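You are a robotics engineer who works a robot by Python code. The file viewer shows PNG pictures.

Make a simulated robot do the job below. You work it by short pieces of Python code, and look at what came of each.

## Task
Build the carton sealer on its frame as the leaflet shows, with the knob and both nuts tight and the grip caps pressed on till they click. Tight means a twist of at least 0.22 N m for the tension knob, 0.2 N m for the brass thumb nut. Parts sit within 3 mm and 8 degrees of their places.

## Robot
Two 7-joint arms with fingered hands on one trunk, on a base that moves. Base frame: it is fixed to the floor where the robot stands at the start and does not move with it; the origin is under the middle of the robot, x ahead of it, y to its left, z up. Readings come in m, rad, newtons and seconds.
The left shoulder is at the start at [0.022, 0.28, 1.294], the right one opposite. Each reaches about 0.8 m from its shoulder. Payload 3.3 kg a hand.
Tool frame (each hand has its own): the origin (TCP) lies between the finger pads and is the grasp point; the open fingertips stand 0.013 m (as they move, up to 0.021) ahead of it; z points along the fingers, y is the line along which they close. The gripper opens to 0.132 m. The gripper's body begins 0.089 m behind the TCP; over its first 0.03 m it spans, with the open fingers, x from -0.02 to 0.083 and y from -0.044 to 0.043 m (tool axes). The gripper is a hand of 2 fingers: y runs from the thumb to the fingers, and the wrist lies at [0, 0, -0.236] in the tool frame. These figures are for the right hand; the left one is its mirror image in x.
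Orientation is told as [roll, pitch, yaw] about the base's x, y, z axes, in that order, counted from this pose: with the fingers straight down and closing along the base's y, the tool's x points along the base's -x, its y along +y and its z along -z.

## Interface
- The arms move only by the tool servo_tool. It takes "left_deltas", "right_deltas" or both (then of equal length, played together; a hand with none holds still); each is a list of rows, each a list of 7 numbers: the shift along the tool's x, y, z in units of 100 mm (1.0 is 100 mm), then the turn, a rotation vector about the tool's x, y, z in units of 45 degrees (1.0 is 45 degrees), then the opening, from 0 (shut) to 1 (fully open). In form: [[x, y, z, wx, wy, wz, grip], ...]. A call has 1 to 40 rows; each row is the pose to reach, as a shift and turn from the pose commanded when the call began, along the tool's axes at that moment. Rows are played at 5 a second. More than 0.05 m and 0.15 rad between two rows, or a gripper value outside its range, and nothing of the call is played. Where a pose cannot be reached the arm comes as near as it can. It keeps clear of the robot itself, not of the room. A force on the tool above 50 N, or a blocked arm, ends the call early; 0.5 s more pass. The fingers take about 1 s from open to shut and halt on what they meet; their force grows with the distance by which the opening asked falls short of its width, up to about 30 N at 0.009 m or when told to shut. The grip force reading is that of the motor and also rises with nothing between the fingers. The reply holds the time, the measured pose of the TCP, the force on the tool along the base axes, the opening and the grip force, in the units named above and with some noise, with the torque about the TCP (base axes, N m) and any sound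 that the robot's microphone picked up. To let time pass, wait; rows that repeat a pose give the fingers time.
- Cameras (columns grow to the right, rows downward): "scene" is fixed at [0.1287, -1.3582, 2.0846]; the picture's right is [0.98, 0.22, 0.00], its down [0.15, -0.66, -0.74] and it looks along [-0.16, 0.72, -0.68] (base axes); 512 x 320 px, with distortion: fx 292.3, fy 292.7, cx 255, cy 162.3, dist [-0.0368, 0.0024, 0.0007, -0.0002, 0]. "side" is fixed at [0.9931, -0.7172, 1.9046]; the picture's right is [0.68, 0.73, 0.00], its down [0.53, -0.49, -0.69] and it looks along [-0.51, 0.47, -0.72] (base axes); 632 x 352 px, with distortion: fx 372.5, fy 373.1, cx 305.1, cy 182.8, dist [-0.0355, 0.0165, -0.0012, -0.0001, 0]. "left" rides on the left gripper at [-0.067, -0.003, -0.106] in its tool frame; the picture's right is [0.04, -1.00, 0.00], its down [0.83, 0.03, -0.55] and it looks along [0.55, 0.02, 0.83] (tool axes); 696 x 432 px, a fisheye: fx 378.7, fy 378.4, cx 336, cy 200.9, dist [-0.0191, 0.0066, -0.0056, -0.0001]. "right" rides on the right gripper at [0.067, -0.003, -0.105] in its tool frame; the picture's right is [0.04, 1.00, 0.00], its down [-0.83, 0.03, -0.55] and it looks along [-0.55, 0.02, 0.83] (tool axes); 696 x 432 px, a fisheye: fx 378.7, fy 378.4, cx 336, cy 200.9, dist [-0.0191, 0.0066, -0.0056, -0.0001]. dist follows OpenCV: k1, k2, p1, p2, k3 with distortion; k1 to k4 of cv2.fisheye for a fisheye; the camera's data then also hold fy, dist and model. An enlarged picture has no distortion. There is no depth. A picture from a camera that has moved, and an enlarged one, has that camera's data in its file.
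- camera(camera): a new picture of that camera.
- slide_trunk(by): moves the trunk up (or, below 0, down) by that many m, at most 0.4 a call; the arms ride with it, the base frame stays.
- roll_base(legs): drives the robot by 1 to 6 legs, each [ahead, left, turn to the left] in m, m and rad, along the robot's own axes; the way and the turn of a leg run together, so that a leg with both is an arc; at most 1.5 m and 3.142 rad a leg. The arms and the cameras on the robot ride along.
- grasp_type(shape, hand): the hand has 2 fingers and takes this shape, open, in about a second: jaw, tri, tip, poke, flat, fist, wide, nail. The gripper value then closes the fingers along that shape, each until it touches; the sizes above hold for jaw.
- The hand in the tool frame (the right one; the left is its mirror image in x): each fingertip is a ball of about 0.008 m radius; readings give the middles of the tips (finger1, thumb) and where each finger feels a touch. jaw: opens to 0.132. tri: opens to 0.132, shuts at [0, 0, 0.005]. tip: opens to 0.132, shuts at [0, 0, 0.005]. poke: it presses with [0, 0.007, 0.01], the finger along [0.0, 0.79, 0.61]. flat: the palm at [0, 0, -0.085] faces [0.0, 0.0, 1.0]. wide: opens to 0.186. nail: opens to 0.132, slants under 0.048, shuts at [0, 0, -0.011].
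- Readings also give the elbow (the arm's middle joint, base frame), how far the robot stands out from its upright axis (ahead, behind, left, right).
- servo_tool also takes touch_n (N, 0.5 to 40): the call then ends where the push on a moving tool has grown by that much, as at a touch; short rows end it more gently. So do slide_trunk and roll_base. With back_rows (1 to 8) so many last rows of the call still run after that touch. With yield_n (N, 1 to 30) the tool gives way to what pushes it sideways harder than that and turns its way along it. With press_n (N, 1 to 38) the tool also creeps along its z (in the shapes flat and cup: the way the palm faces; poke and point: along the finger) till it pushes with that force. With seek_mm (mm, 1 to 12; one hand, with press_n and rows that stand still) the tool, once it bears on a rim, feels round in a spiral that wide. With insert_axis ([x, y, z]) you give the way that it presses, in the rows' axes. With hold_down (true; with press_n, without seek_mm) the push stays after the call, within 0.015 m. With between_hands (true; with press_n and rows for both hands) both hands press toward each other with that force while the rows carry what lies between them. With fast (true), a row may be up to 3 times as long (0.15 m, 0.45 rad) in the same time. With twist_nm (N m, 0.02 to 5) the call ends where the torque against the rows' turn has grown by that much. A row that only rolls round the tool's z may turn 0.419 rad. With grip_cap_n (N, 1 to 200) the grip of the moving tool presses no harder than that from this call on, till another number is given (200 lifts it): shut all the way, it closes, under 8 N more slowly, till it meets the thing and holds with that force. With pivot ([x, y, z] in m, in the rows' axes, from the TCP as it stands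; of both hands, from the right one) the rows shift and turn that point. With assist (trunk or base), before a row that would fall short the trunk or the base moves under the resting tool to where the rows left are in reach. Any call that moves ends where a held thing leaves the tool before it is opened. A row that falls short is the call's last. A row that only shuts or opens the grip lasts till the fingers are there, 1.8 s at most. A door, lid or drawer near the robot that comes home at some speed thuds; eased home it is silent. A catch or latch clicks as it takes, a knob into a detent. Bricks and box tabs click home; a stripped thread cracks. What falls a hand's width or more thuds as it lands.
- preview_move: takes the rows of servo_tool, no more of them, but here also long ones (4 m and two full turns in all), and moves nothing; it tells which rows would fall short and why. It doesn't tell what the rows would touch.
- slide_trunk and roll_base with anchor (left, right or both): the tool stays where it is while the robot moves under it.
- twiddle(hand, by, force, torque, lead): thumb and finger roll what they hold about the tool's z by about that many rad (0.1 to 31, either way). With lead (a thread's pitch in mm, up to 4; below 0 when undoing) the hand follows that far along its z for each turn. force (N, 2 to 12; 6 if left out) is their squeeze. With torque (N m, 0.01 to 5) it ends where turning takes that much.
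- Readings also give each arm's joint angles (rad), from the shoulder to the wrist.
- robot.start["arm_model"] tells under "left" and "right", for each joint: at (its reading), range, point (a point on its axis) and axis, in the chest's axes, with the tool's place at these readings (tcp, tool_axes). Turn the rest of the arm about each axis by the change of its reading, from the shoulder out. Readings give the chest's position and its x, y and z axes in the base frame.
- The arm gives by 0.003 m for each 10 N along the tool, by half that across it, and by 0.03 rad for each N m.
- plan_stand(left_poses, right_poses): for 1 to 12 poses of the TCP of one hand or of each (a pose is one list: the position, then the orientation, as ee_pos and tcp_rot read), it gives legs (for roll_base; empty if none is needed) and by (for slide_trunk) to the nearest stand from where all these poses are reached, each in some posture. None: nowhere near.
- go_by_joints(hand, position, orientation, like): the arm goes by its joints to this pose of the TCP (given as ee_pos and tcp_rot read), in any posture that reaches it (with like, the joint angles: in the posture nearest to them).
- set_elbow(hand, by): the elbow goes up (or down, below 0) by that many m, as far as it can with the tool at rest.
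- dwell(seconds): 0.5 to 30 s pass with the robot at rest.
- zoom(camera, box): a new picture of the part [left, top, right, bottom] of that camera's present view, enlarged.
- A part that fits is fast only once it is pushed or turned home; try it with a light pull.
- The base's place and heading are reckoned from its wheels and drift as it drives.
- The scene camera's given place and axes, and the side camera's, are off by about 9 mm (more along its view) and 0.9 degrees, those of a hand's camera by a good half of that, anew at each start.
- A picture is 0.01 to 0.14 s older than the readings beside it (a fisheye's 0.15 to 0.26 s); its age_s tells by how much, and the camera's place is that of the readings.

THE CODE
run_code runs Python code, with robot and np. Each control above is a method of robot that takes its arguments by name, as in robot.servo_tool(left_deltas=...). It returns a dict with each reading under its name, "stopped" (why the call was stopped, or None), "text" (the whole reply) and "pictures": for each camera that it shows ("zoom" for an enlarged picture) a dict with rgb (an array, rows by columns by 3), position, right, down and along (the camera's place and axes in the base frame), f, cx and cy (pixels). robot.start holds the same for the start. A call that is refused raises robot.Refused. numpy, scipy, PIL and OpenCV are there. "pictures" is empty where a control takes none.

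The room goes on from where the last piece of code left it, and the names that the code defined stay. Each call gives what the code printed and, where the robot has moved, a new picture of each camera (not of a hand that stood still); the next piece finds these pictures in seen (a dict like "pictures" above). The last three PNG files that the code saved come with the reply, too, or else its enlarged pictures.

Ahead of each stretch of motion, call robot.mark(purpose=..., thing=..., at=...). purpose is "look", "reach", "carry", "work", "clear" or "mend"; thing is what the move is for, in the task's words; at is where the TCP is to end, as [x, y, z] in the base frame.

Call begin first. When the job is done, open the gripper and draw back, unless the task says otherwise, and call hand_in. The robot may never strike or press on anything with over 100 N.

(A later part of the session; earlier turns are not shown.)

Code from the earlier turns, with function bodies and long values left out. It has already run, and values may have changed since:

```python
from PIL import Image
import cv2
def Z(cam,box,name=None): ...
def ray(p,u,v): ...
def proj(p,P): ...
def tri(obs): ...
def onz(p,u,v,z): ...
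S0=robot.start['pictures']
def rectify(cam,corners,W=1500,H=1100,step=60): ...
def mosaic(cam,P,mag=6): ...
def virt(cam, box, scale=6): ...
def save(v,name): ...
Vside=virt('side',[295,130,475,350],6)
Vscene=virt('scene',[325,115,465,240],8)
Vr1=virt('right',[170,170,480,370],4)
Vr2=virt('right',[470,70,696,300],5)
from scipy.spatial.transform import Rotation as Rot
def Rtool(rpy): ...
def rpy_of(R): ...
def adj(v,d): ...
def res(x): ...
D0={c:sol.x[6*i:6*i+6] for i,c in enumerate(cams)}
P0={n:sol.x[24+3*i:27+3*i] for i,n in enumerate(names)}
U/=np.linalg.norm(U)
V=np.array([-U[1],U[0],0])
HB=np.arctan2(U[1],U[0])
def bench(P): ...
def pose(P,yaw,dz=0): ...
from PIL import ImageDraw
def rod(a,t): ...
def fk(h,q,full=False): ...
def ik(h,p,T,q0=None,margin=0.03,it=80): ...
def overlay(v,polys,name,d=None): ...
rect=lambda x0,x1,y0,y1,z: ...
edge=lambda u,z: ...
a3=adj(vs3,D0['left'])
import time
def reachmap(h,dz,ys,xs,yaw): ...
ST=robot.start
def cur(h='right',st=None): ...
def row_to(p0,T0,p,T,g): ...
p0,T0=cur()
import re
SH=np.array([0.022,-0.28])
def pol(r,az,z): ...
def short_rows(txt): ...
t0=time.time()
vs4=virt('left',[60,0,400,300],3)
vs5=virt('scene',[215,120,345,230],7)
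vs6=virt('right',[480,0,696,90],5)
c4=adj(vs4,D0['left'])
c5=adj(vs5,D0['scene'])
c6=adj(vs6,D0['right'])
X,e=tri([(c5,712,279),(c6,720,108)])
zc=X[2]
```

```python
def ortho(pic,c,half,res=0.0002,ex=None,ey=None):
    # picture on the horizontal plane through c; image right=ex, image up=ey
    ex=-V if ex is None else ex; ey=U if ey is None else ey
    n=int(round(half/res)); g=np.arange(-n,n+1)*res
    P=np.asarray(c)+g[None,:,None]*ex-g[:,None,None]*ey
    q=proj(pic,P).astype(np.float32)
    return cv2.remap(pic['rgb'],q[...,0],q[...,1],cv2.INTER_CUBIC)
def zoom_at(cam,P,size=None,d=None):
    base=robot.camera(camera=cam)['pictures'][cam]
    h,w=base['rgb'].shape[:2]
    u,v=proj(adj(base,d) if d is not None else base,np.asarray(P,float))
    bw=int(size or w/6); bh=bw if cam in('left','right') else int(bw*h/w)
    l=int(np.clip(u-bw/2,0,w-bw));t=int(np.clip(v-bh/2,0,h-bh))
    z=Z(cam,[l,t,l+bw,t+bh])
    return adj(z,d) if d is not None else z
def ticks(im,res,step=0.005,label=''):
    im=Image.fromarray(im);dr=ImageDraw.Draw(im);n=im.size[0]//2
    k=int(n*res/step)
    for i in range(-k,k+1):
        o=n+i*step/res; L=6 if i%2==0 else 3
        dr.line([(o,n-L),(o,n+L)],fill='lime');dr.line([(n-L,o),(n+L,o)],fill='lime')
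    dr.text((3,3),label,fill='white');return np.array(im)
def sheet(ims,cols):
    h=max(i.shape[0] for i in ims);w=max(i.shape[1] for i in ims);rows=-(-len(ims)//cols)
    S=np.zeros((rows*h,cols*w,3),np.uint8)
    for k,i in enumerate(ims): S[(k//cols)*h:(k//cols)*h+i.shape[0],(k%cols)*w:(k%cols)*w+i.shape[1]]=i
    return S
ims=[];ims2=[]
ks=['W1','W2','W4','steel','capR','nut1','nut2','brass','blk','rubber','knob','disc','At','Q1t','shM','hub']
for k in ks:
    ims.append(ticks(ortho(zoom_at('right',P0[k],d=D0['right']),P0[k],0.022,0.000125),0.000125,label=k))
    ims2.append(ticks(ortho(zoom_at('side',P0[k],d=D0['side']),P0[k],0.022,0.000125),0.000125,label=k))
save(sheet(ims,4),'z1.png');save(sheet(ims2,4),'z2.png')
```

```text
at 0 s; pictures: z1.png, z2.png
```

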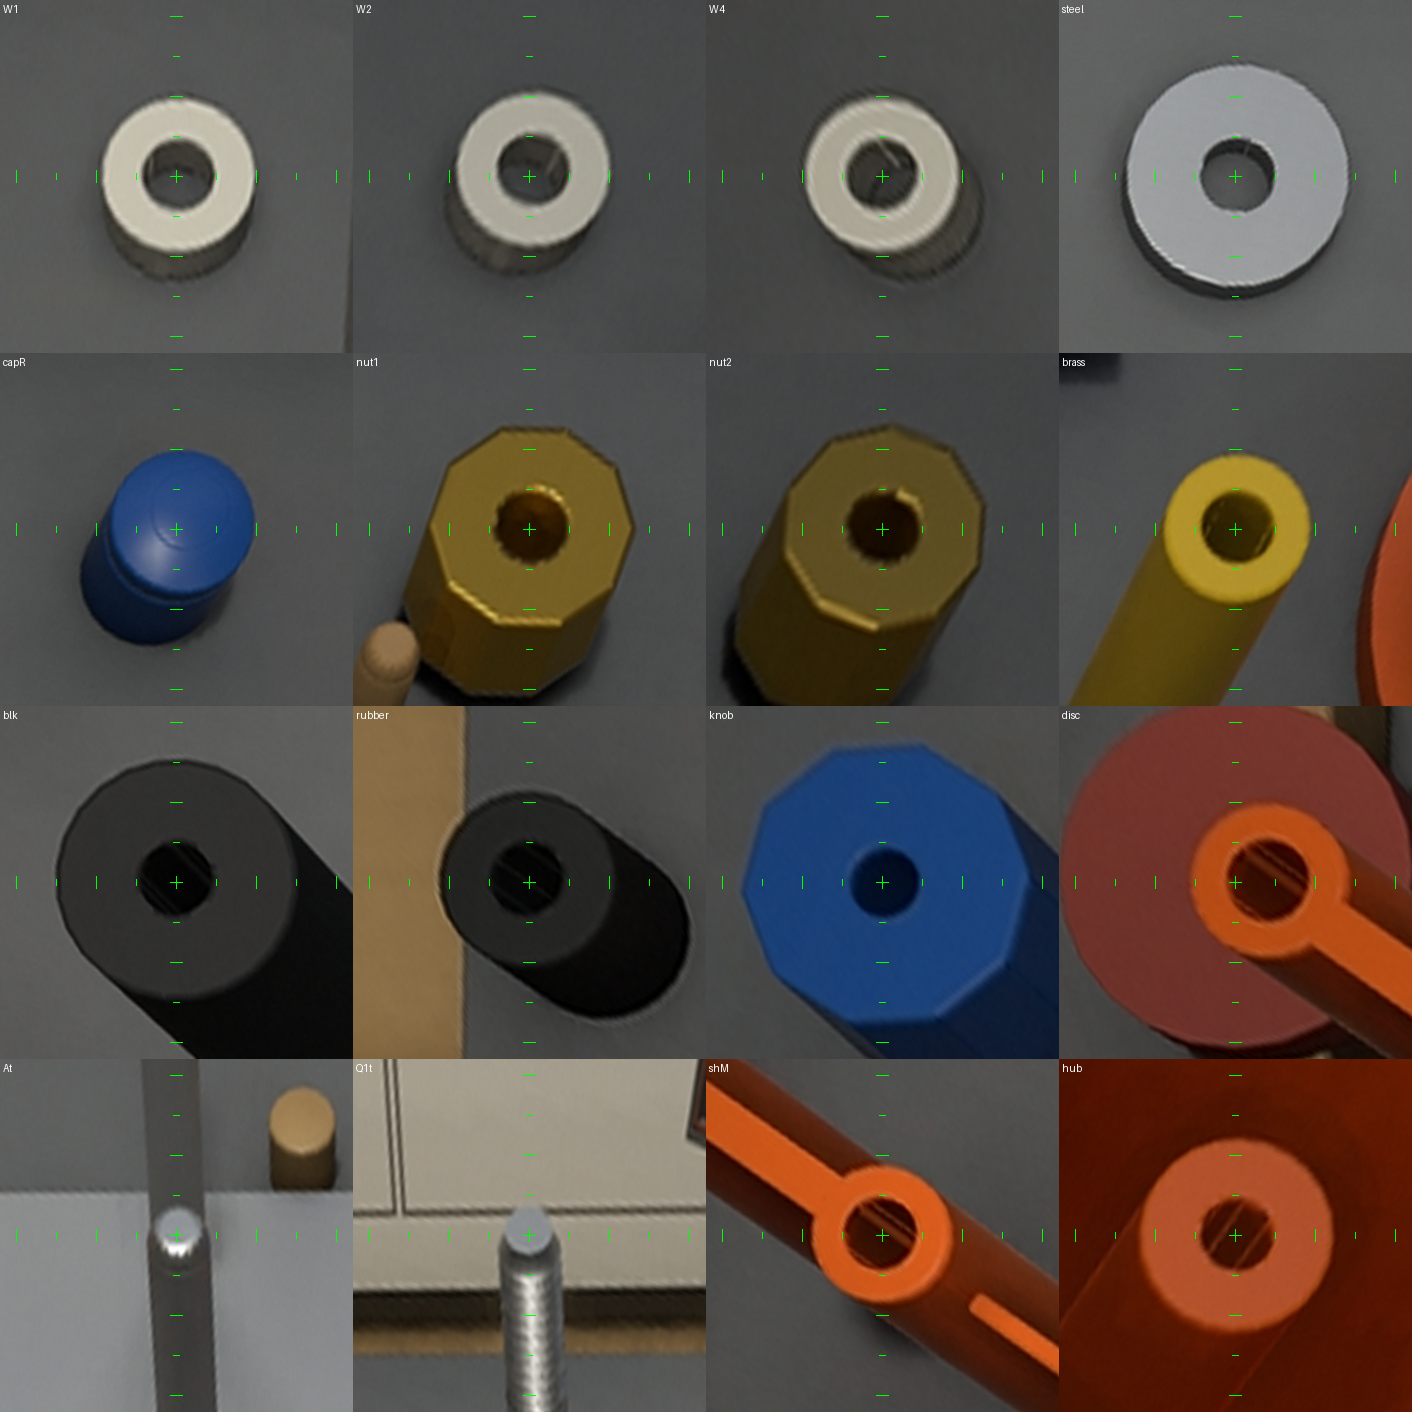

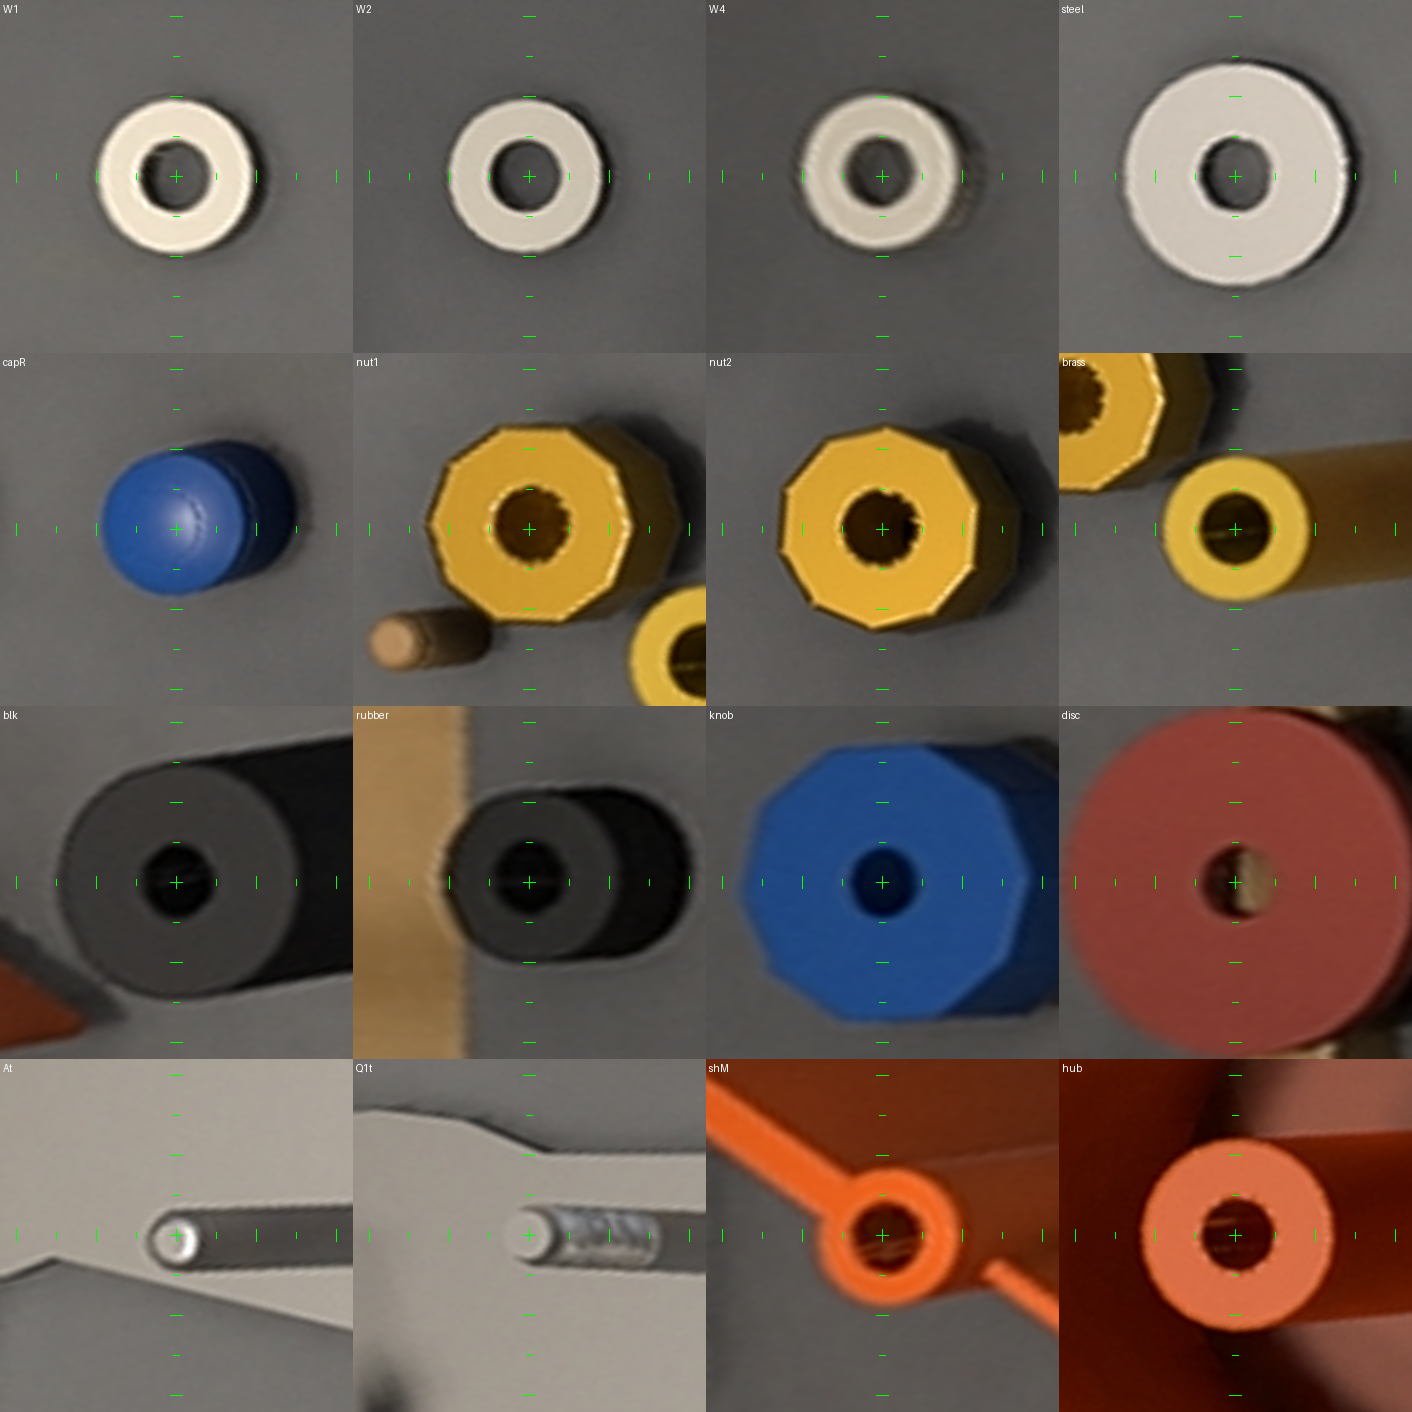

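```python
def B(u,v,z): return P0['m1']+U*u/1000+V*v/1000+np.array([0,0,z/1000])
Vs=adj(Vside,D0['side']);Va=adj(Vr1,D0['right']);Vb=adj(Vr2,D0['right']);Vc=adj(Vscene,D0['scene'])
X,e=tri([(Vs,761,289),(Vc,408,212),(Vb,733,750)]);print('tape',bench(X),e);P0['tape']=X
L=[('tape',P0['tape'],Vb),('hub',P0['hub'],Va),('cover',(P0['cA']+P0['cQ2'])/2,Va),('bp',(P0['bp1']+P0['bp2'])/2,Va),('grip',(P0['gh1']+P0['gh2'])/2,Vc),('shield',P0['shM'],Vb)]
save(sheet([ticks(ortho(p,c,0.07,0.0003),0.0003,label=k) for k,c,p in L],3),'z1.png')
save(sheet([ticks(ortho(zoom_at('side',c,d=D0['side']),c,0.07,0.0003),0.0003,label=k) for k,c,p in L],3),'z2.png')
im=Image.fromarray(ortho(Vs,B(175,-440,5),0.46,0.0006)[450:1090]);dr=ImageDraw.Draw(im)
for vv in range(0,-900,-100):
    x=767-(vv+440)/0.6; dr.line([(x,0),(x,640)],fill='lime');dr.text((x+2,2),str(vv),fill='white')
for uu in range(0,400,100):
    y=767-450-(uu-175)/0.6; dr.line([(0,y),(1534,y)],fill='lime');dr.text((2,y),str(uu),fill='white')
im.save('z3.png')
```

```text
tape [ 0.1937 -0.2021  0.0487] [0.0004, 0.0012, 0.0009]
at 0 s; pictures: z1.png, z2.png, z3.png
```

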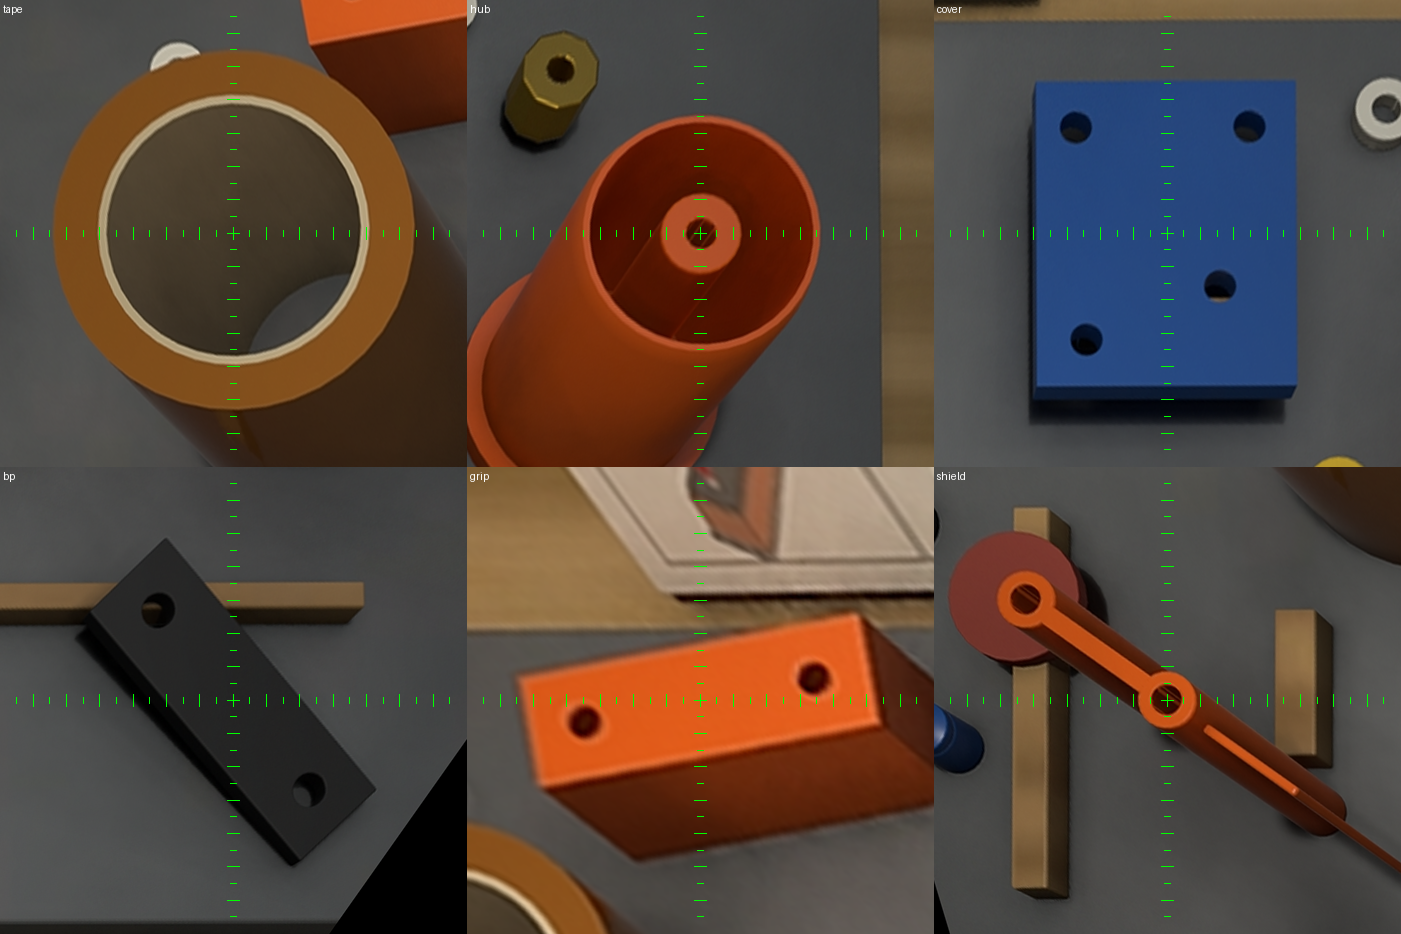

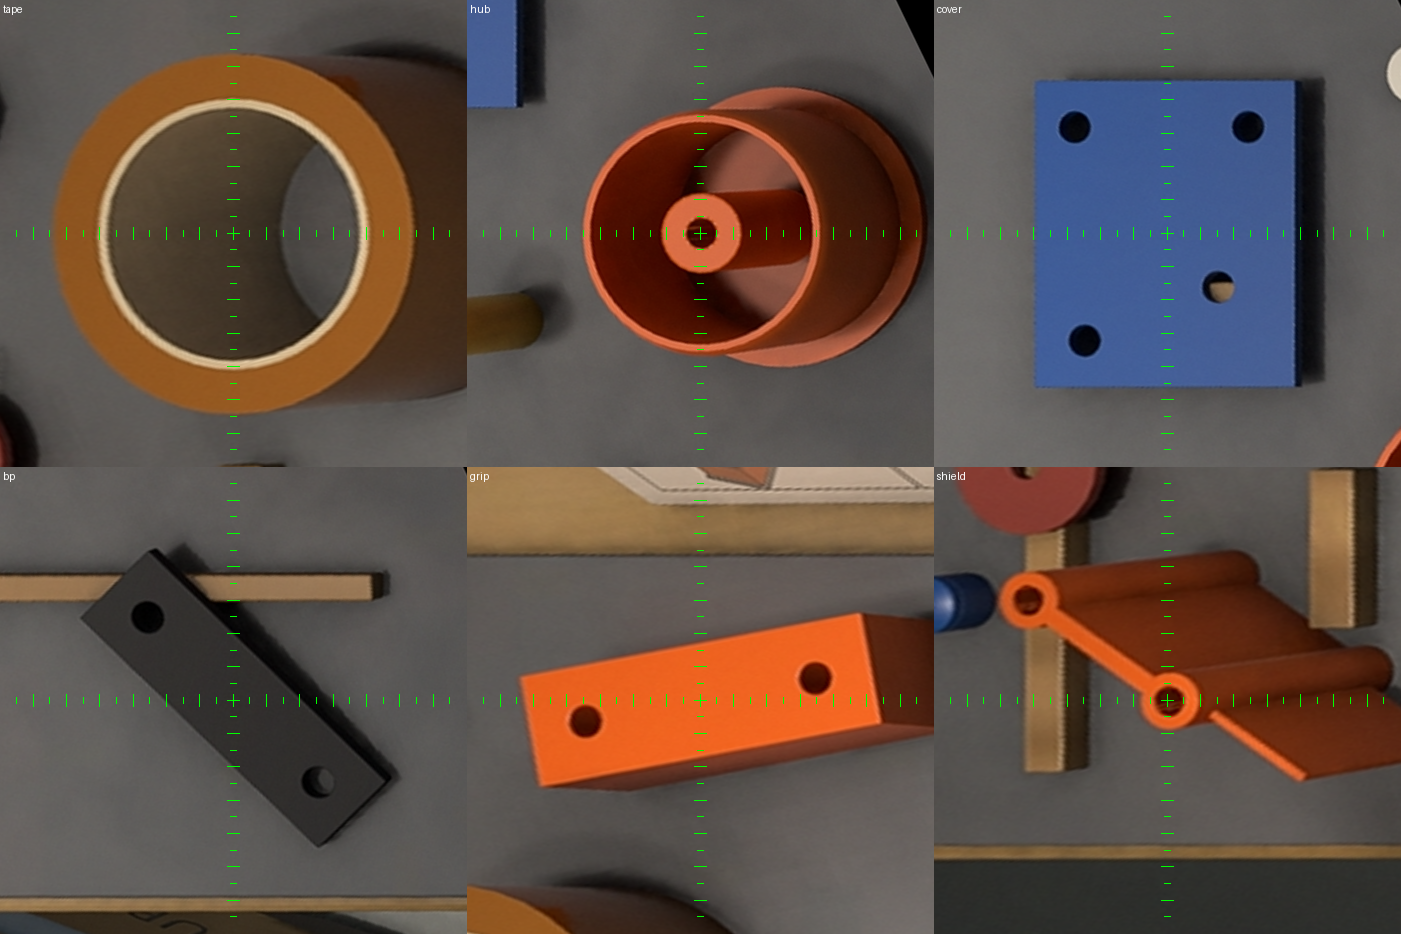

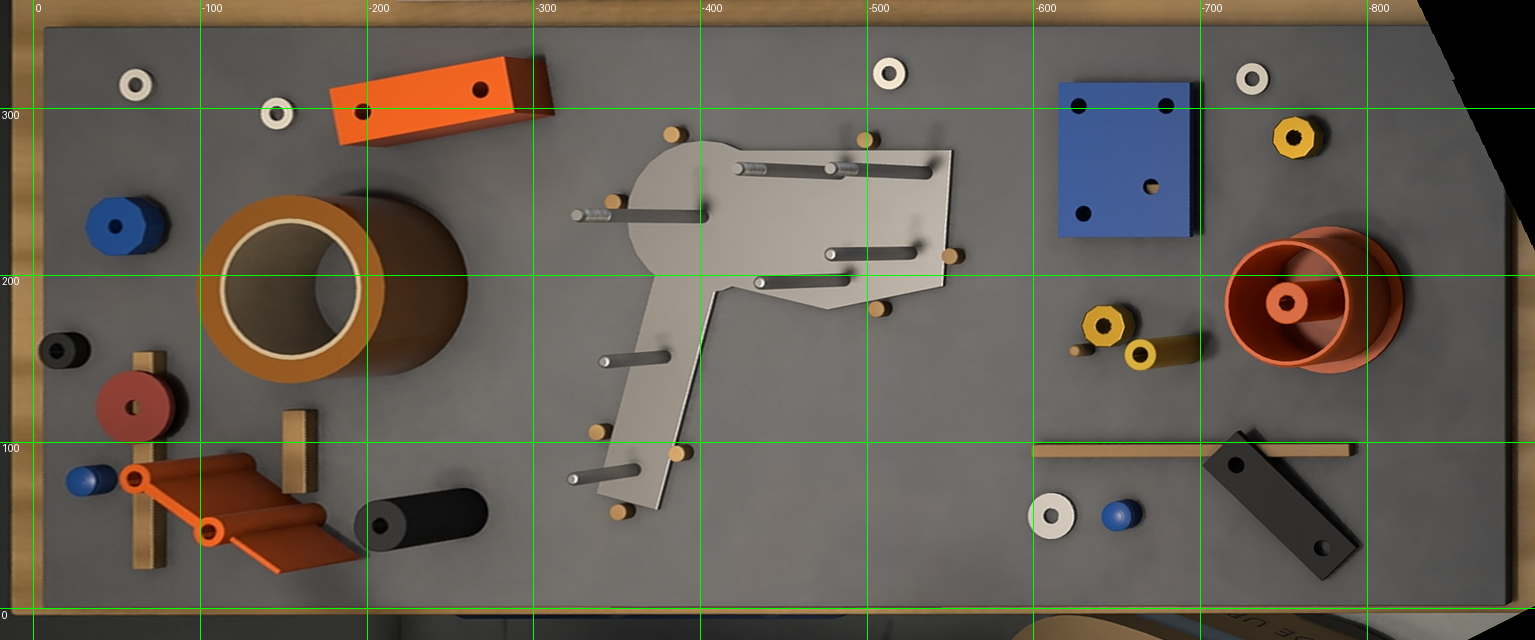

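```python
def Rz(a): return Rot.from_euler('z',a).as_matrix()
def TL(phi): return Rtool([0,0,HB+np.radians(phi)-np.pi])   # left hand, camera looking along bench angle phi
jobs=[('W2',(318,-731,8),-100,(198,-486,12),-45,100),('W1',(321,-513,8),-10,(214,-526,12),-20,100),('disc',(122,-66,12),0,(236,-401,12),-20,110),
('blk',(58,-254,40),0,(214,-526,48),-20,125),('brass',(156,-692,40),-45,(198,-486,48),-45,125),('hub',(186,-778,45),-55,(236,-401,50),-55,145),
('W3',(297,-145,8),10,(198,-486,65),-45,100),('W4',(314,-60,8),10,(214,-526,65),-20,100),('tape',(194,-202,35),-20,(236,-401,45),-70,135),
('steel',(56,-611,8),-45,(236,-401,68),-45,110),('rubber',(154,-19,10),90,(236,-401,72),30,110),('knob',(230,-61,12),40,(236,-401,85),0,110),
('shield',(66,-148,48),55,(262,-515,52),90,140),('shield2',(66,-148,48),-125,(262,-515,52),-90,140),('cover',(269,-658,15),-90,(230,-510,66),-90,100),('nut1',(170,-649,12),-45,(262,-483,76),-45,100),('nut2',(282,-762,12),-45,(262,-535,76),-45,100),
('grip',(303,-255,18),-80,(118,-369,22),-15,110),('bp',(62,-751,14),44,(118,-369,36),-15,80),('bp2',(62,-751,14),-136,(118,-369,36),-195,80),('capR',(56,-655,12),-90,(84,-360,45),-45,70),('capL',(77,-37,12),0,(152,-378,45),0,70)]
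def test_stand(ub,vb,psi,dz,sel=None):
    pb=B(ub,vb,0);pb[2]=dz;Rb=Rz(HB+np.radians(psi))
    pl,Tl=cur('left')
    def rows_for(seq):
        rows=[];last=psi-180
        lp=pl
        for (u,v,z),phi in seq:
            p=Rb.T@(B(u,v,z)-pb);n=max(1,int(np.ceil(abs(phi-last)/80)))
            for k in range(1,n+1): rows.append(row_to(pl,Tl,lp+(p-lp)*k/n,Rb.T@TL(last+(phi-last)*k/n),0.3))
            last=phi;lp=p
        return rows
    for nm,a,fa,b,fb,zh in jobs:
        if sel and nm not in sel: continue
        pre=[((236,-450,130),-40)]
        seq=pre+[((a[0],a[1],zh),fa),(a,fa),((a[0],a[1],zh),fa),((b[0],b[1],zh),fb),(b,fb)]
        rows=rows_for(seq)
        t=robot.preview_move(left_deltas=rows)['text'].split('\n')[0]
        print(nm,len(rows),t[:230])
test_stand(-248.5,-580,-45,0)
```

```text
W2 8 left hand would fall short: row 3, 4 (row 3: joint 3, 7 at its end (1 is at the shoulder); short by 0.038 m and 2.164 rad; another posture of the arm reaches the last pose; with assist the robot looks for a place from which the ro
W1 8 left hand would fall short: row 3, 4, 5, 6, 7, 8 (row 3: joint 3, 7 at its end (1 is at the shoulder); short by 0.038 m and 2.164 rad; another posture of the arm reaches the last pose; with assist the robot looks for a place from 
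disc 8 left hand would fall short: row 3, 4, 5, 6, 7, 8 (row 3: joint 3, 7 at its end (1 is at the shoulder); short by 0.038 m and 2.164 rad; another posture of the arm reaches the last pose; with assist the robot looks for a place from 
blk 8 left hand would fall short: row 3, 4, 5, 6, 7, 8 (row 3: joint 3, 7 at its end (1 is at the shoulder); short by 0.038 m and 2.164 rad; another posture of the arm reaches the last pose; with assist the robot looks for a place from 
brass 8 left hand would fall short: row 3, 4 (row 3: joint 3, 7 at its end (1 is at the shoulder); short by 0.038 m and 2.164 rad; another posture of the arm reaches the last pose; with assist the robot looks for a place from which the ro
hub 8 left hand would fall short: row 3, 4, 7 (row 3: joint 3, 7 at its end (1 is at the shoulder); short by 0.038 m and 2.164 rad; another posture of the arm reaches the last pose; with assist the robot looks for a place from which the
W3 8 left hand would fall short: row 3, 4, 5, 6, 7 (row 3: joint 3, 7 at its end (1 is at the shoulder); short by 0.038 m and 2.164 rad; another posture of the arm reaches the last pose; with assist the robot looks for a place from whi
W4 8 left hand would fall short: row 3, 4, 5, 6, 7, 8 (row 3: joint 3, 7 at its end (1 is at the shoulder); short by 0.038 m and 2.164 rad; another posture of the arm reaches the last pose; with assist the robot looks for a place from 
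tape 8 left hand would fall short: row 3, 4, 5, 6, 7 (row 3: joint 3, 7 at its end (1 is at the shoulder); short by 0.038 m and 2.164 rad; another posture of the arm reaches the last pose; with assist the robot looks for a place from whi
steel 8 left hand would fall short: row 3, 4, 7 (row 3: joint 3, 7 at its end (1 is at the shoulder); short by 0.038 m and 2.164 rad; another posture of the arm reaches the last pose; with assist the robot looks for a place from which the
rubber 9 left hand would fall short: row 3, 4, 5, 6, 7, 8, 9 (row 3: joint 3, 7 at its end (1 is at the shoulder); short by 0.038 m and 2.164 rad; another posture of the arm reaches the last pose; with assist the robot looks for a place fr
knob 8 left hand would fall short: row 3, 4, 5, 6, 7, 8 (row 3: joint 3, 7 at its end (1 is at the shoulder); short by 0.038 m and 2.164 rad; another posture of the arm reaches the last pose; with assist the robot looks for a place from 
shield 9 left hand would fall short: row 3, 4, 5, 6, 7, 8, 9 (row 3: joint 3, 7 at its end (1 is at the shoulder); short by 0.038 m and 2.164 rad; another posture of the arm reaches the last pose; with assist the robot looks for a place fr
shield2 9 left hand would fall short: row 3, 4, 5, 6, 7, 8 (row 3: joint 3, 7 at its end (1 is at the shoulder); short by 0.038 m and 2.164 rad; another posture of the arm reaches the last pose; with assist the robot looks for a place from 
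cover 8 left hand would fall short: row 3, 4 (row 3: joint 3, 7 at its end (1 is at the shoulder); short by 0.038 m and 2.164 rad; another posture of the arm reaches the last pose; with assist the robot looks for a place from which the ro
nut1 8 left hand would fall short: row 3, 4 (row 3: joint 3, 7 at its end (1 is at the shoulder); short by 0.038 m and 2.164 rad; another posture of the arm reaches the last pose; with assist the robot looks for a place from which the ro
nut2 8 left hand would fall short: row 3, 4 (row 3: joint 3, 7 at its end (1 is at the shoulder); short by 0.038 m and 2.164 rad; another posture of the arm reaches the last pose; with assist the robot looks for a place from which the ro
grip 8 left hand would fall short: row 3, 4, 5, 6, 7, 8 (row 3: joint 3, 7 at its end (1 is at the shoulder); short by 0.038 m and 2.164 rad; another posture of the arm reaches the last pose; with assist the robot looks for a place from 
bp 9 left hand would fall short: row 3, 4, 5, 8, 9 (row 3: joint 3, 7 at its end (1 is at the shoulder); short by 0.038 m and 2.164 rad; another posture of the arm reaches the last pose; with assist the robot looks for a place from whi
bp2 9 left hand would fall short: row 3, 4, 8, 9 (row 3: joint 3, 7 at its end (1 is at the shoulder); short by 0.038 m and 2.164 rad; another posture of the arm reaches the last pose; with assist the robot looks for a place from which 
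capR 8 left hand would fall short: row 3, 4, 7, 8 (row 3: joint 3, 7 at its end (1 is at the shoulder); short by 0.038 m and 2.164 rad; the last pose is in reach with the trunk moved by 0.05 m; with assist the robot looks for a place fro
capL 8 left hand would fall short: row 3, 4, 5, 6, 7, 8 (row 3: joint 3, 7 at its end (1 is at the shoulder); short by 0.038 m and 2.164 rad; another posture of the arm reaches the last pose; with assist the robot looks for a place from
at 0 s; pictures: scene, side
```

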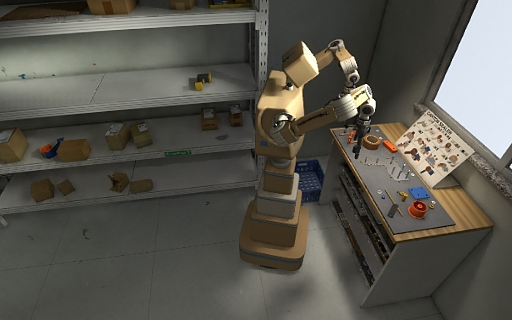

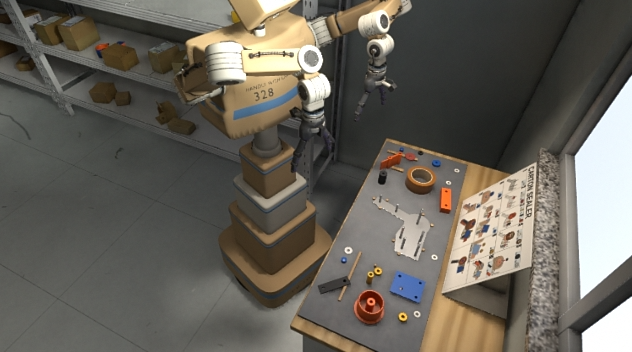

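```python
def unwrap_rows(rows):
    prev=np.zeros(3);out=[]
    for r in rows:
        w=np.array(r[3:6])*np.pi/4;a=np.linalg.norm(w)
        if a>1e-6:
            w=min([w*(a+2*np.pi*k)/a for k in(-1,0,1)],key=lambda x:np.linalg.norm(x-prev))
        prev=w;out.append(list(r[:3])+[float(x) for x in w/(np.pi/4)]+[r[6]])
    return out
def test_stand(ub,vb,psi,dz,sel=None):
    pb=B(ub,vb,0);pb[2]=dz;Rb=Rz(HB+np.radians(psi))
    pl,Tl=cur('left')
    def rows_for(seq):
        rows=[];last=psi-180;lp=pl;idx=[]
        for (u,v,z),phi in seq:
            p=Rb.T@(B(u,v,z)-pb);n=max(1,int(np.ceil(abs(phi-last)/80)))
            for k in range(1,n+1): rows.append(row_to(pl,Tl,lp+(p-lp)*k/n,Rb.T@TL(last+(phi-last)*k/n),0.3))
            last=phi;lp=p;idx.append(len(rows))
        return unwrap_rows(rows),idx
    for nm,a,fa,b,fb,zh in jobs:
        if sel and nm not in sel: continue
        pre=[((236,-450,130),-40)]
        seq=pre+[((a[0],a[1],zh),fa),(a,fa),((a[0],a[1],zh),fa),((b[0],b[1],zh),fb),(b,fb)]
        rows,idx=rows_for(seq)
        t=robot.preview_move(left_deltas=rows)['text'].split('\n')[0]
        print(nm,idx,t.replace('left hand would fall short','').replace('(1 is at the shoulder)','').split('with assist')[0])
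test_stand(-248.5,-580,-45,0)
```

```text
W2 [3, 4, 5, 6, 7, 8] every row is in reach
W1 [3, 4, 5, 6, 7, 8] every row is in reach
disc [3, 4, 5, 6, 7, 8] : row 4, 5, 6, 7 (row 4: joint 3, 5 at its end ; short by 0.371 m and 0.663 rad; another posture of the arm reaches the last pose; 
blk [3, 4, 5, 6, 7, 8] : row 4, 5, 6, 7 (row 4: joint 3, 5 at its end ; short by 0.227 m and 0.593 rad; another posture of the arm reaches the last pose; 
brass [3, 4, 5, 6, 7, 8] every row is in reach
hub [3, 4, 5, 6, 7, 8] : row 7 (row 7: joint 3, 5 at its end ; short by 0.03 m and 0.0 rad; another posture of the arm reaches the last pose; 
W3 [3, 4, 5, 6, 7, 8] : row 4, 5, 6, 7 (row 4: joint 3, 5 at its end ; short by 0.278 m and 0.785 rad; another posture of the arm reaches the last pose; 
W4 [3, 4, 5, 6, 7, 8] : row 4, 5, 6, 7 (row 4: joint 3, 5 at its end ; short by 0.366 m and 0.803 rad; another posture of the arm reaches the last pose; 
tape [3, 4, 5, 6, 7, 8] : row 4, 5, 6, 7 (row 4: joint 3, 5 at its end ; short by 0.222 m and 0.314 rad; another posture of the arm reaches the last pose; 
steel [3, 4, 5, 6, 7, 8] : row 7 (row 7: joint 3, 4 at its end ; short by 0.208 m and 0.0 rad; another posture of the arm reaches the last pose; 
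rubber [3, 5, 6, 7, 8, 9] : row 4, 5, 6, 7, 8 (row 4: joint 3, 5 at its end ; short by 0.19 m and 0.977 rad; another posture of the arm reaches the last pose; 
knob [3, 4, 5, 6, 7, 8] : row 4, 5, 6, 7 (row 4: joint 3, 5 at its end ; short by 0.359 m and 1.292 rad; another posture of the arm reaches the last pose; 
shield [3, 5, 6, 7, 8, 9] : row 4, 5, 6, 7, 8, 9 (row 4: joint 3, 5 at its end ; short by 0.142 m and 0.681 rad; another posture of the arm reaches the last pose; 
shield2 [3, 5, 6, 7, 8, 9] : row 4, 5, 6, 7, 8 (row 4: joint 3, 5 at its end ; short by 0.143 m and 0.611 rad; another posture of the arm reaches the last pose; 
cover [3, 4, 5, 6, 7, 8] every row is in reach
nut1 [3, 4, 5, 6, 7, 8] every row is in reach
nut2 [3, 4, 5, 6, 7, 8] every row is in reach
grip [3, 4, 5, 6, 7, 8] : row 4, 5, 6, 7, 8 (row 4: joint 3, 5 at its end ; short by 0.17 m and 0.576 rad; another posture of the arm reaches the last pose; 
bp [3, 5, 6, 7, 8, 9] : row 5, 7, 8, 9 (row 5: joint 5, 7 at its end ; short by 0.02 m and 0.087 rad; another posture of the arm reaches the last pose; 
bp2 [3, 5, 6, 7, 8, 9] : row 8, 9 (row 8: joint 3, 4 at its end ; short by 0.178 m and 0.471 rad; another posture of the arm reaches the last pose; 
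capR [3, 4, 5, 6, 7, 8] : row 7, 8 (row 7: joint 3, 4 at its end ; short by 0.198 m and 0.524 rad; the last pose is in reach with the trunk moved by 0.05 m; 
capL [3, 4, 5, 6, 7, 8] : row 4, 5, 6, 7 (row 4: joint 3, 5 at its end ; short by 0.414 m and 0.663 rad; another posture of the arm reaches the last pose;
at 0 s; pictures: scene, side
```

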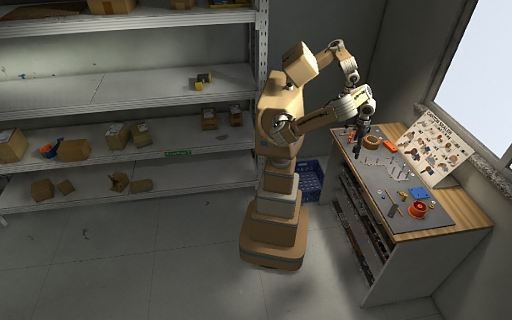

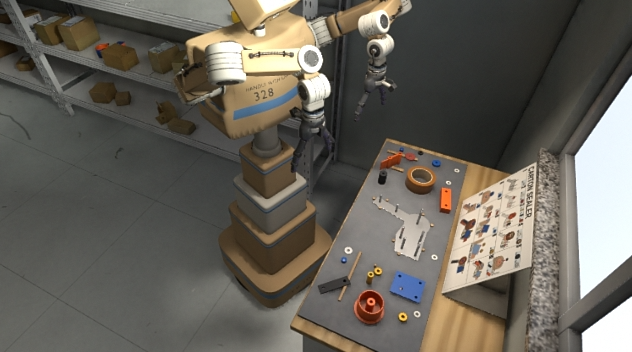

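```python
for dz in(0.06,0.11):
    print('---',dz);test_stand(-248.5,-580,-45,dz)
```

```text
--- 0.06
W2 [3, 4, 5, 6, 7, 8] : row 5 (row 5: joint 3 at its end ; short by 0.005 m and 0.0 rad; another posture of the arm reaches the last pose; 
W1 [3, 4, 5, 6, 7, 8] every row is in reach
disc [3, 4, 5, 6, 7, 8] every row is in reach
blk [3, 4, 5, 6, 7, 8] : row 4, 6, 7, 8 (row 4: joint 4, 5 at its end ; short by 0.133 m and 0.349 rad; another posture of the arm reaches the last pose; 
brass [3, 4, 5, 6, 7, 8] every row is in reach
hub [3, 4, 5, 6, 7, 8] every row is in reach
W3 [3, 4, 5, 6, 7, 8] every row is in reach
W4 [3, 4, 5, 6, 7, 8] every row is in reach
tape [3, 4, 5, 6, 7, 8] every row is in reach
steel [3, 4, 5, 6, 7, 8] every row is in reach
rubber [3, 5, 6, 7, 8, 9] every row is in reach
knob [3, 4, 5, 6, 7, 8] every row is in reach
shield [3, 5, 6, 7, 8, 9] : row 8, 9 (row 8: joint 5, 7 at its end ; short by 0.082 m and 0.122 rad; another posture of the arm reaches the last pose; 
shield2 [3, 5, 6, 7, 8, 9] every row is in reach
cover [3, 4, 5, 6, 7, 8] every row is in reach
nut1 [3, 4, 5, 6, 7, 8] every row is in reach
nut2 [3, 4, 5, 6, 7, 8] every row is in reach
grip [3, 4, 5, 6, 7, 8] : row 7 (row 7: joint 4 at its end ; short by 0.02 m and 0.105 rad; another posture of the arm reaches the last pose; 
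bp [3, 5, 6, 7, 8, 9] every row is in reach
bp2 [3, 5, 6, 7, 8, 9] every row is in reach
capR [3, 4, 5, 6, 7, 8] : row 7 (row 7: joint 3, 4 at its end ; short by 0.094 m and 0.262 rad; another posture of the arm reaches the last pose; 
capL [3, 4, 5, 6, 7, 8] every row is in reach
--- 0.11
W2 [3, 4, 5, 6, 7, 8] : row 5, 6 (row 5: joint 3 at its end ; short by 0.049 m and 0.0 rad; another posture of the arm reaches the last pose; 
W1 [3, 4, 5, 6, 7, 8] every row is in reach
disc [3, 4, 5, 6, 7, 8] every row is in reach
blk [3, 4, 5, 6, 7, 8] : row 5 (row 5: joint 2, 3 at its end ; short by 0.022 m and 0.0 rad; another posture of the arm reaches the last pose; 
brass [3, 4, 5, 6, 7, 8] every row is in reach
hub [3, 4, 5, 6, 7, 8] every row is in reach
W3 [3, 4, 5, 6, 7, 8] every row is in reach
W4 [3, 4, 5, 6, 7, 8] : row 5 (row 5: the arm is stretched; short by 0.019 m and 0.0 rad; another posture of the arm reaches the last pose; 
tape [3, 4, 5, 6, 7, 8] every row is in reach
steel [3, 4, 5, 6, 7, 8] every row is in reach
rubber [3, 5, 6, 7, 8, 9] every row is in reach
knob [3, 4, 5, 6, 7, 8] every row is in reach
shield [3, 5, 6, 7, 8, 9] every row is in reach
shield2 [3, 5, 6, 7, 8, 9] every row is in reach
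cover [3, 4, 5, 6, 7, 8] every row is in reach
nut1 [3, 4, 5, 6, 7, 8] every row is in reach
nut2 [3, 4, 5, 6, 7, 8] : row 5 (row 5: joint 3 at its end ; short by 0.046 m and 0.0 rad; another posture of the arm reaches the last pose; 
grip [3, 4, 5, 6, 7, 8] every row is in reach
bp [3, 5, 6, 7, 8, 9] every row is in reach
bp2 [3, 5, 6, 7, 8, 9] every row is in reach
capR [3, 4, 5, 6, 7, 8] every row is in reach
capL [3, 4, 5, 6, 7, 8] : row 7, 8 (row 7: joint 3, 5 at its end ; short by 0.069 m and 0.0 rad; another posture of the arm reaches the last pose;
at 0 s; pictures: scene, side
```

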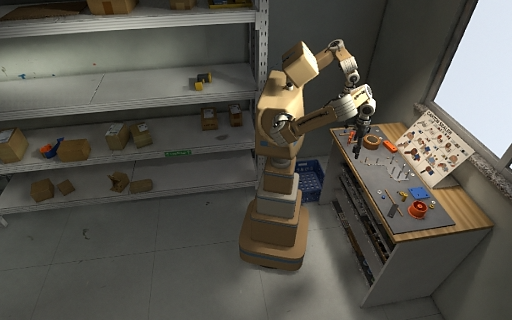

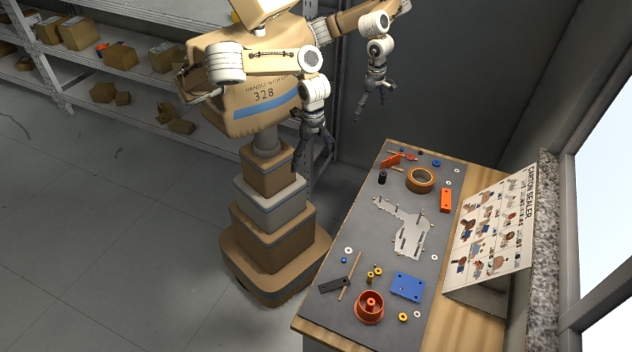

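```python
for i in range(3):
    r=robot.camera(camera='left'); print(r['pictures']['left']['position'],r['pictures']['left']['along'])
print(r.keys())
tgt=B(-248.5,-587,0); hd=HB-np.pi/4
x,y,h=ST['robot x, y, heading']
d=Rz(-hd)@np.array([tgt[0]-x,tgt[1]-y,0])
print(tgt,hd,d)
robot.mark(purpose='reach',thing='white washer',at=[float(a) for a in P0['W2']])
ST=robot.roll_base(legs=[[0,0,float(hd-h)],[float(d[0]),float(d[1]),0]])
print(ST['text'])
```

```text
[0.406  0.2261 1.2341] [-0.5548  0.0235 -0.8317]
[0.406  0.2261 1.2341] [-0.5548  0.0235 -0.8317]
[0.406  0.2261 1.2341] [-0.5548  0.0235 -0.8317]
dict_keys(['stopped', 'text', 'taken', 'pictures'])
[ 0.2941 -0.2177  0.8514] -0.4207197659288047 [ 0.3595 -0.0768  0.    ]
t: 4.7
left_ee_pos: [0.7046, -0.1594, 1.1302]
left_tcp_rot: [-0.001, 0.0, -0.435]
left_contact_force: [0.2, 0.3, 0.1]
left_torque: [0.03, 0.02, 0.0]
left_grip_width: 0.132
left_grip_force: 0.1
left_shape: jaw
left_fingertips: [[-0.0002, 0.0744, 0.0056], [0.0006, -0.0752, 0.0038]]
left_joint angles: [2.176, 0.572, -1.778, 2.032, -1.461, 0.501, -1.705]
left_elbow: [0.6903, 0.049, 1.4368]
right_ee_pos: [0.6067, -0.496, 1.1475]
right_tcp_rot: [-0.003, 0.001, -0.433]
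right_contact_force: [0.4, 0.4, 0.5]
right_torque: [-0.03, 0.01, 0.0]
right_grip_width: 0.1319
right_grip_force: 0.0
right_shape: jaw
right_fingertips: [[0.0001, 0.0742, 0.0042], [0.0008, -0.0746, 0.0049]]
right_joint angles: [2.239, 0.12, -1.941, 1.557, -1.306, 0.658, 1.401]
right_elbow: [0.4161, -0.5951, 1.4621]
trunk travel left (down, up): [-0.575, 0.186]
robot x, y, heading: [0.3037, -0.2269, -0.432]
stands out: [0.435, 0.299, 0.479, 0.351]
chest position: [0.3069, -0.2278, 1.2929]
chest axes: [[0.9073, -0.4204, -0.0105], [0.4204, 0.9073, -0.0008], [0.0099, -0.0037, 0.9999]]
at 5 s; pictures: scene, right, left, side
```

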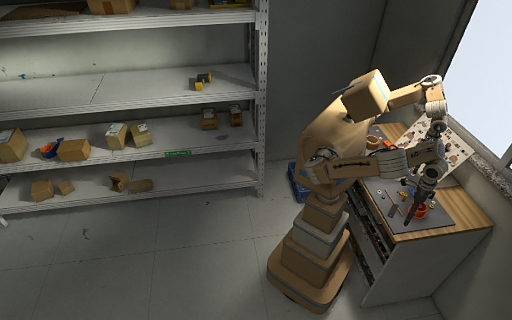

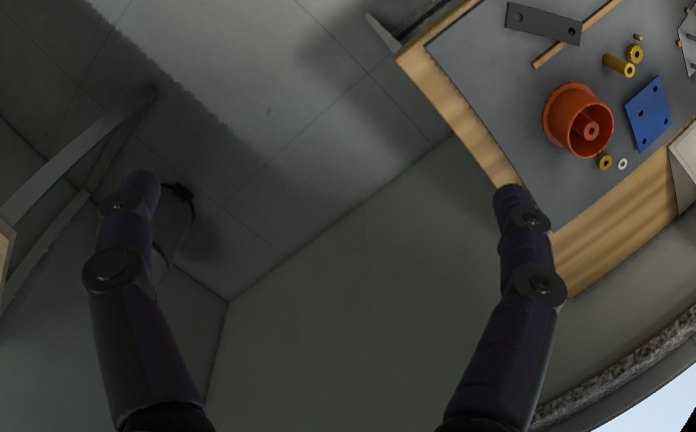

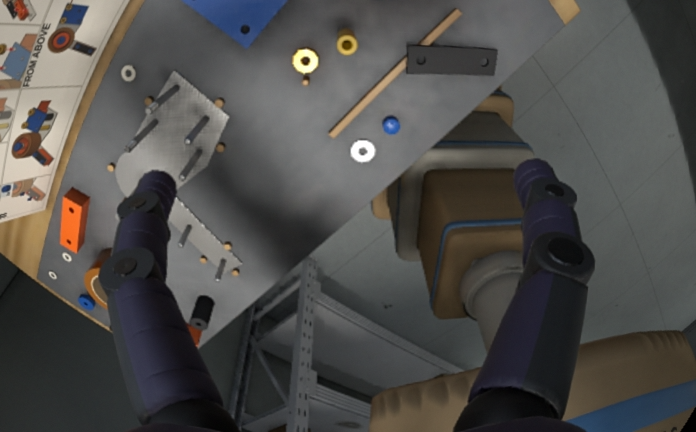

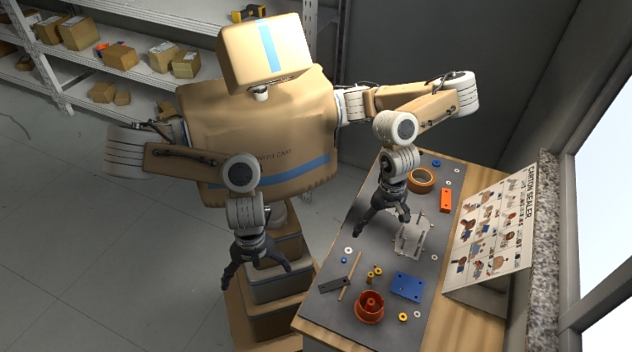

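```python
from scipy import ndimage as ndi
def orth(R):
    u,_,vt=np.linalg.svd(R);return u@vt
def Rcam(p): return orth(np.array([p['right'],p['down'],p['along']]).T)
# nominal mount from the start (tool pose ~ exact)
_p=S0['left'];_T=Rtool(robot.start['left_tcp_rot'])
Ms=[_T.T@Rcam(_p)];ms=[_T.T@(_p['position']-robot.start['left_ee_pos'])]
_p=ST['pictures']['left'];_T=Rtool(ST['left_tcp_rot'])
Ms.append(_T.T@Rcam(_p));ms.append(_T.T@(_p['position']-ST['left_ee_pos']))
print(Ms,ms)
MN=orth(sum(Ms));mN=np.mean(ms,0)
mount=np.zeros(6)
def corr(pic,Rn,m=None):
    m=mount if m is None else m
    Rw=Rn@Rot.from_rotvec(m[3:]).as_matrix()@Rn.T
    w=dict(pic);w['position']=np.array(pic['position'])+Rn@m[:3]
    for k in('right','down','along'): w[k]=Rw@pic[k]
    return w
class View:
    def __init__(s):
        s.base=robot.camera(camera='left')['pictures']['left'];s.Rn=Rcam(s.base);s.pn=np.array(s.base['position']);s.obs={};s.z={}
        s.d=np.zeros(6)
        s.T=s.Rn@MN.T; s.p=np.array(ST['left_ee_pos'])
    def cam(s): return corr(s.base,s.Rn)
    def zoom(s,P,rad=0.012):
        c=s.cam();u,v=proj(c,np.asarray(P,float));dist=np.linalg.norm(P-c['position'])
        if not(3<u<693 and 3<v<429): return None
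        bw=int(min(430,max(116,2.5*rad/dist*379)))
        l=int(np.clip(u-bw/2,0,696-bw));t=int(np.clip(v-bw/2,0,432-bw))
        key=(l,t,bw)
        if key not in s.z: s.z[key]=Z('left',[l,t,l+bw,t+bw])
        return corr(s.z[key],s.Rn)
    def add(s,name,P):
        c=s.cam();d=Rcam(c).T@(P-c['position']);s.obs[name]=d/np.linalg.norm(d)
def samp(pic,P):
    q=proj(pic,P).astype(np.float32);sh=q.shape[:-1];q=q.reshape(sh[0],-1,2)
    return cv2.remap(pic['rgb'].astype(np.float32),q[...,0],q[...,1],cv2.INTER_CUBIC,borderMode=cv2.BORDER_REPLICATE).reshape(sh+(3,))
EX=np.array([1.,0,0]);EY=np.array([0,1.,0]);EZ=np.array([0,0,1.])
def edges_on_circle(pic,c,r,tol,ex=EX,ey=EY,n=96):
    a=np.arange(n)*2*np.pi/n;d=np.cos(a)[:,None]*ex+np.sin(a)[:,None]*ey
    px=np.linalg.norm(c-pic['position'])/pic['f'];step=min(px/2,tol/6)
    t=np.arange(-tol-4*px,tol+4*px,step)
    im=np.sqrt(np.maximum(samp(pic,c+d[:,None,:]*(r+t)[None,:,None]),0))
    g=np.linalg.norm(ndi.gaussian_filter1d(im,px/step*1.0,axis=1,order=1),axis=2)*px/step
    g[:,np.abs(t)>tol]=0
    k=np.clip(g.argmax(1),1,len(t)-2);i=np.arange(n);y0,y1,y2=g[i,k-1],g[i,k],g[i,k+1]
    ok=(y0>0)&(y2>0)&(y1>0.05)
    tt=t[k]+step*np.clip(0.5*(y0-y2)/np.minimum(y0-2*y1+y2,-1e-9),-1,1)
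    return a,r+tt,ok,y1
def fit_rings(pic,c,radii,search=0.003,ex=EX,ey=EY):
    c=np.array(c,float);radii=list(radii)
    px=np.linalg.norm(c-pic['position'])/pic['f']
    if search>0:
        res=max(px,0.0001);half=max(radii)+search+8*res
        im=np.sqrt(np.maximum(ortho(pic,c,half,res,ex,ey).astype(np.float32),0));im=cv2.GaussianBlur(im,(0,0),max(1.0,0.00015/res));n=im.shape[0]//2
        gx=cv2.Sobel(im,cv2.CV_32F,1,0)/8;gy=-cv2.Sobel(im,cv2.CV_32F,0,1)/8
        m=int(search/res);sc=np.zeros((2*m+1,2*m+1),np.float32)
        for r in radii:
            for a in np.arange(64)*2*np.pi/64:
                i=n-int(round(r*np.sin(a)/res));j=n+int(round(r*np.cos(a)/res))
                sc+=np.sqrt(np.linalg.norm(gx[i-m:i+m+1,j-m:j+m+1]*np.cos(a)+gy[i-m:i+m+1,j-m:j+m+1]*np.sin(a),axis=2))
        i,j=np.unravel_index(sc.argmax(),sc.shape);c=c+ex*(j-m)*res-ey*(i-m)*res
    for tol in(max(0.0007,3*px),max(0.0004,2*px)):
        A=[];b=[];W=[]
        for k,r in enumerate(radii):
            a,rr,ok,w=edges_on_circle(pic,c,r,tol,ex,ey)
            M=np.zeros((len(a),2+len(radii)));M[:,0]=np.cos(a);M[:,1]=np.sin(a);M[:,2+k]=1
            A.append(M[ok]);b.append((rr-r)[ok]);W.append(np.minimum(w[ok]/0.3,1))
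        A=np.vstack(A);b=np.concatenate(b);W=np.concatenate(W);x=np.zeros(A.shape[1])
        for s in(tol,tol/2,tol/3,px*1.2,px,px):
            w=W/(1+((b-A@x)/s)**2)**2;x=np.linalg.solve(A.T@(A*w[:,None])+1e-3*np.eye(A.shape[1]),A.T@(w*b))
        c=c+ex*x[0]+ey*x[1];radii=[r+x[2+k] for k,r in enumerate(radii)]
    q=float(np.sum(np.abs(b-A@x)<max(px,0.0001))/(96*len(radii)))
    return c,np.array(radii),q
def draw_fit(pic,c,radii,label,half=None,N=230,ex=None,ey=None,c0=None):
    half=half or max(0.012,max(radii)*1.35);res=2*half/N
    im=Image.fromarray(ortho(pic,c,half,res,ex,ey));dr=ImageDraw.Draw(im);n=im.size[0]//2
    for r in radii:
        for a in np.arange(24)*np.pi/12:
            x,y=n+r/res*np.cos(a),n+r/res*np.sin(a);dr.ellipse([x-1,y-1,x+1,y+1],fill=(0,255,0))
    dr.point((n,n),fill='lime');dr.text((2,2),label,fill=(255,0,255));return np.array(im)
RAD=dict(W1=[.0096,.0046],W2=[.0096,.0046],W3=[.0096,.0046],W4=[.0096,.0046],steel=[.014,.0046],brass=[.009,.0046],blk=[.015,.0046],rubber=[.011,.0046],disc=[.022,.0046],hub=[.012,.0046],
 cA=[.0047],cB=[.0047],cQ1=[.0047],cQ2=[.0047],gh1=[.0047],gh2=[.0047],shE=[.0046],shM=[.0046],bp1=[.0048],bp2=[.0048],nut1=[.0047],nut2=[.0047],knob=[.0043],tape=[.054,.0381,.0405])
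LM={k:v.copy() for k,v in P0.items()}
v1=View();ims=[]
for k in['W1','steel','brass','cA','bp1','bp2','nut1','gh2','W3','blk','At','Bt','Q1t','Q2t','p1t','p2t']:
    z=v1.zoom(LM[k],0.03)
    if z: ims.append(ticks(ortho(z,LM[k],0.03,0.0002),0.0002,label=k))
save(sheet(ims,4),'z1.png')
```

```text
Traceback (most recent call last):
  File "code23", line 9, in <module>
    _p=ST['pictures']['left'];_T=Rtool(ST['left_tcp_rot'])
       ~~~~~~~~~~~~~~^^^^^^^^
KeyError: 'left'
at 5 s; pictures: none, as the robot has not moved
```

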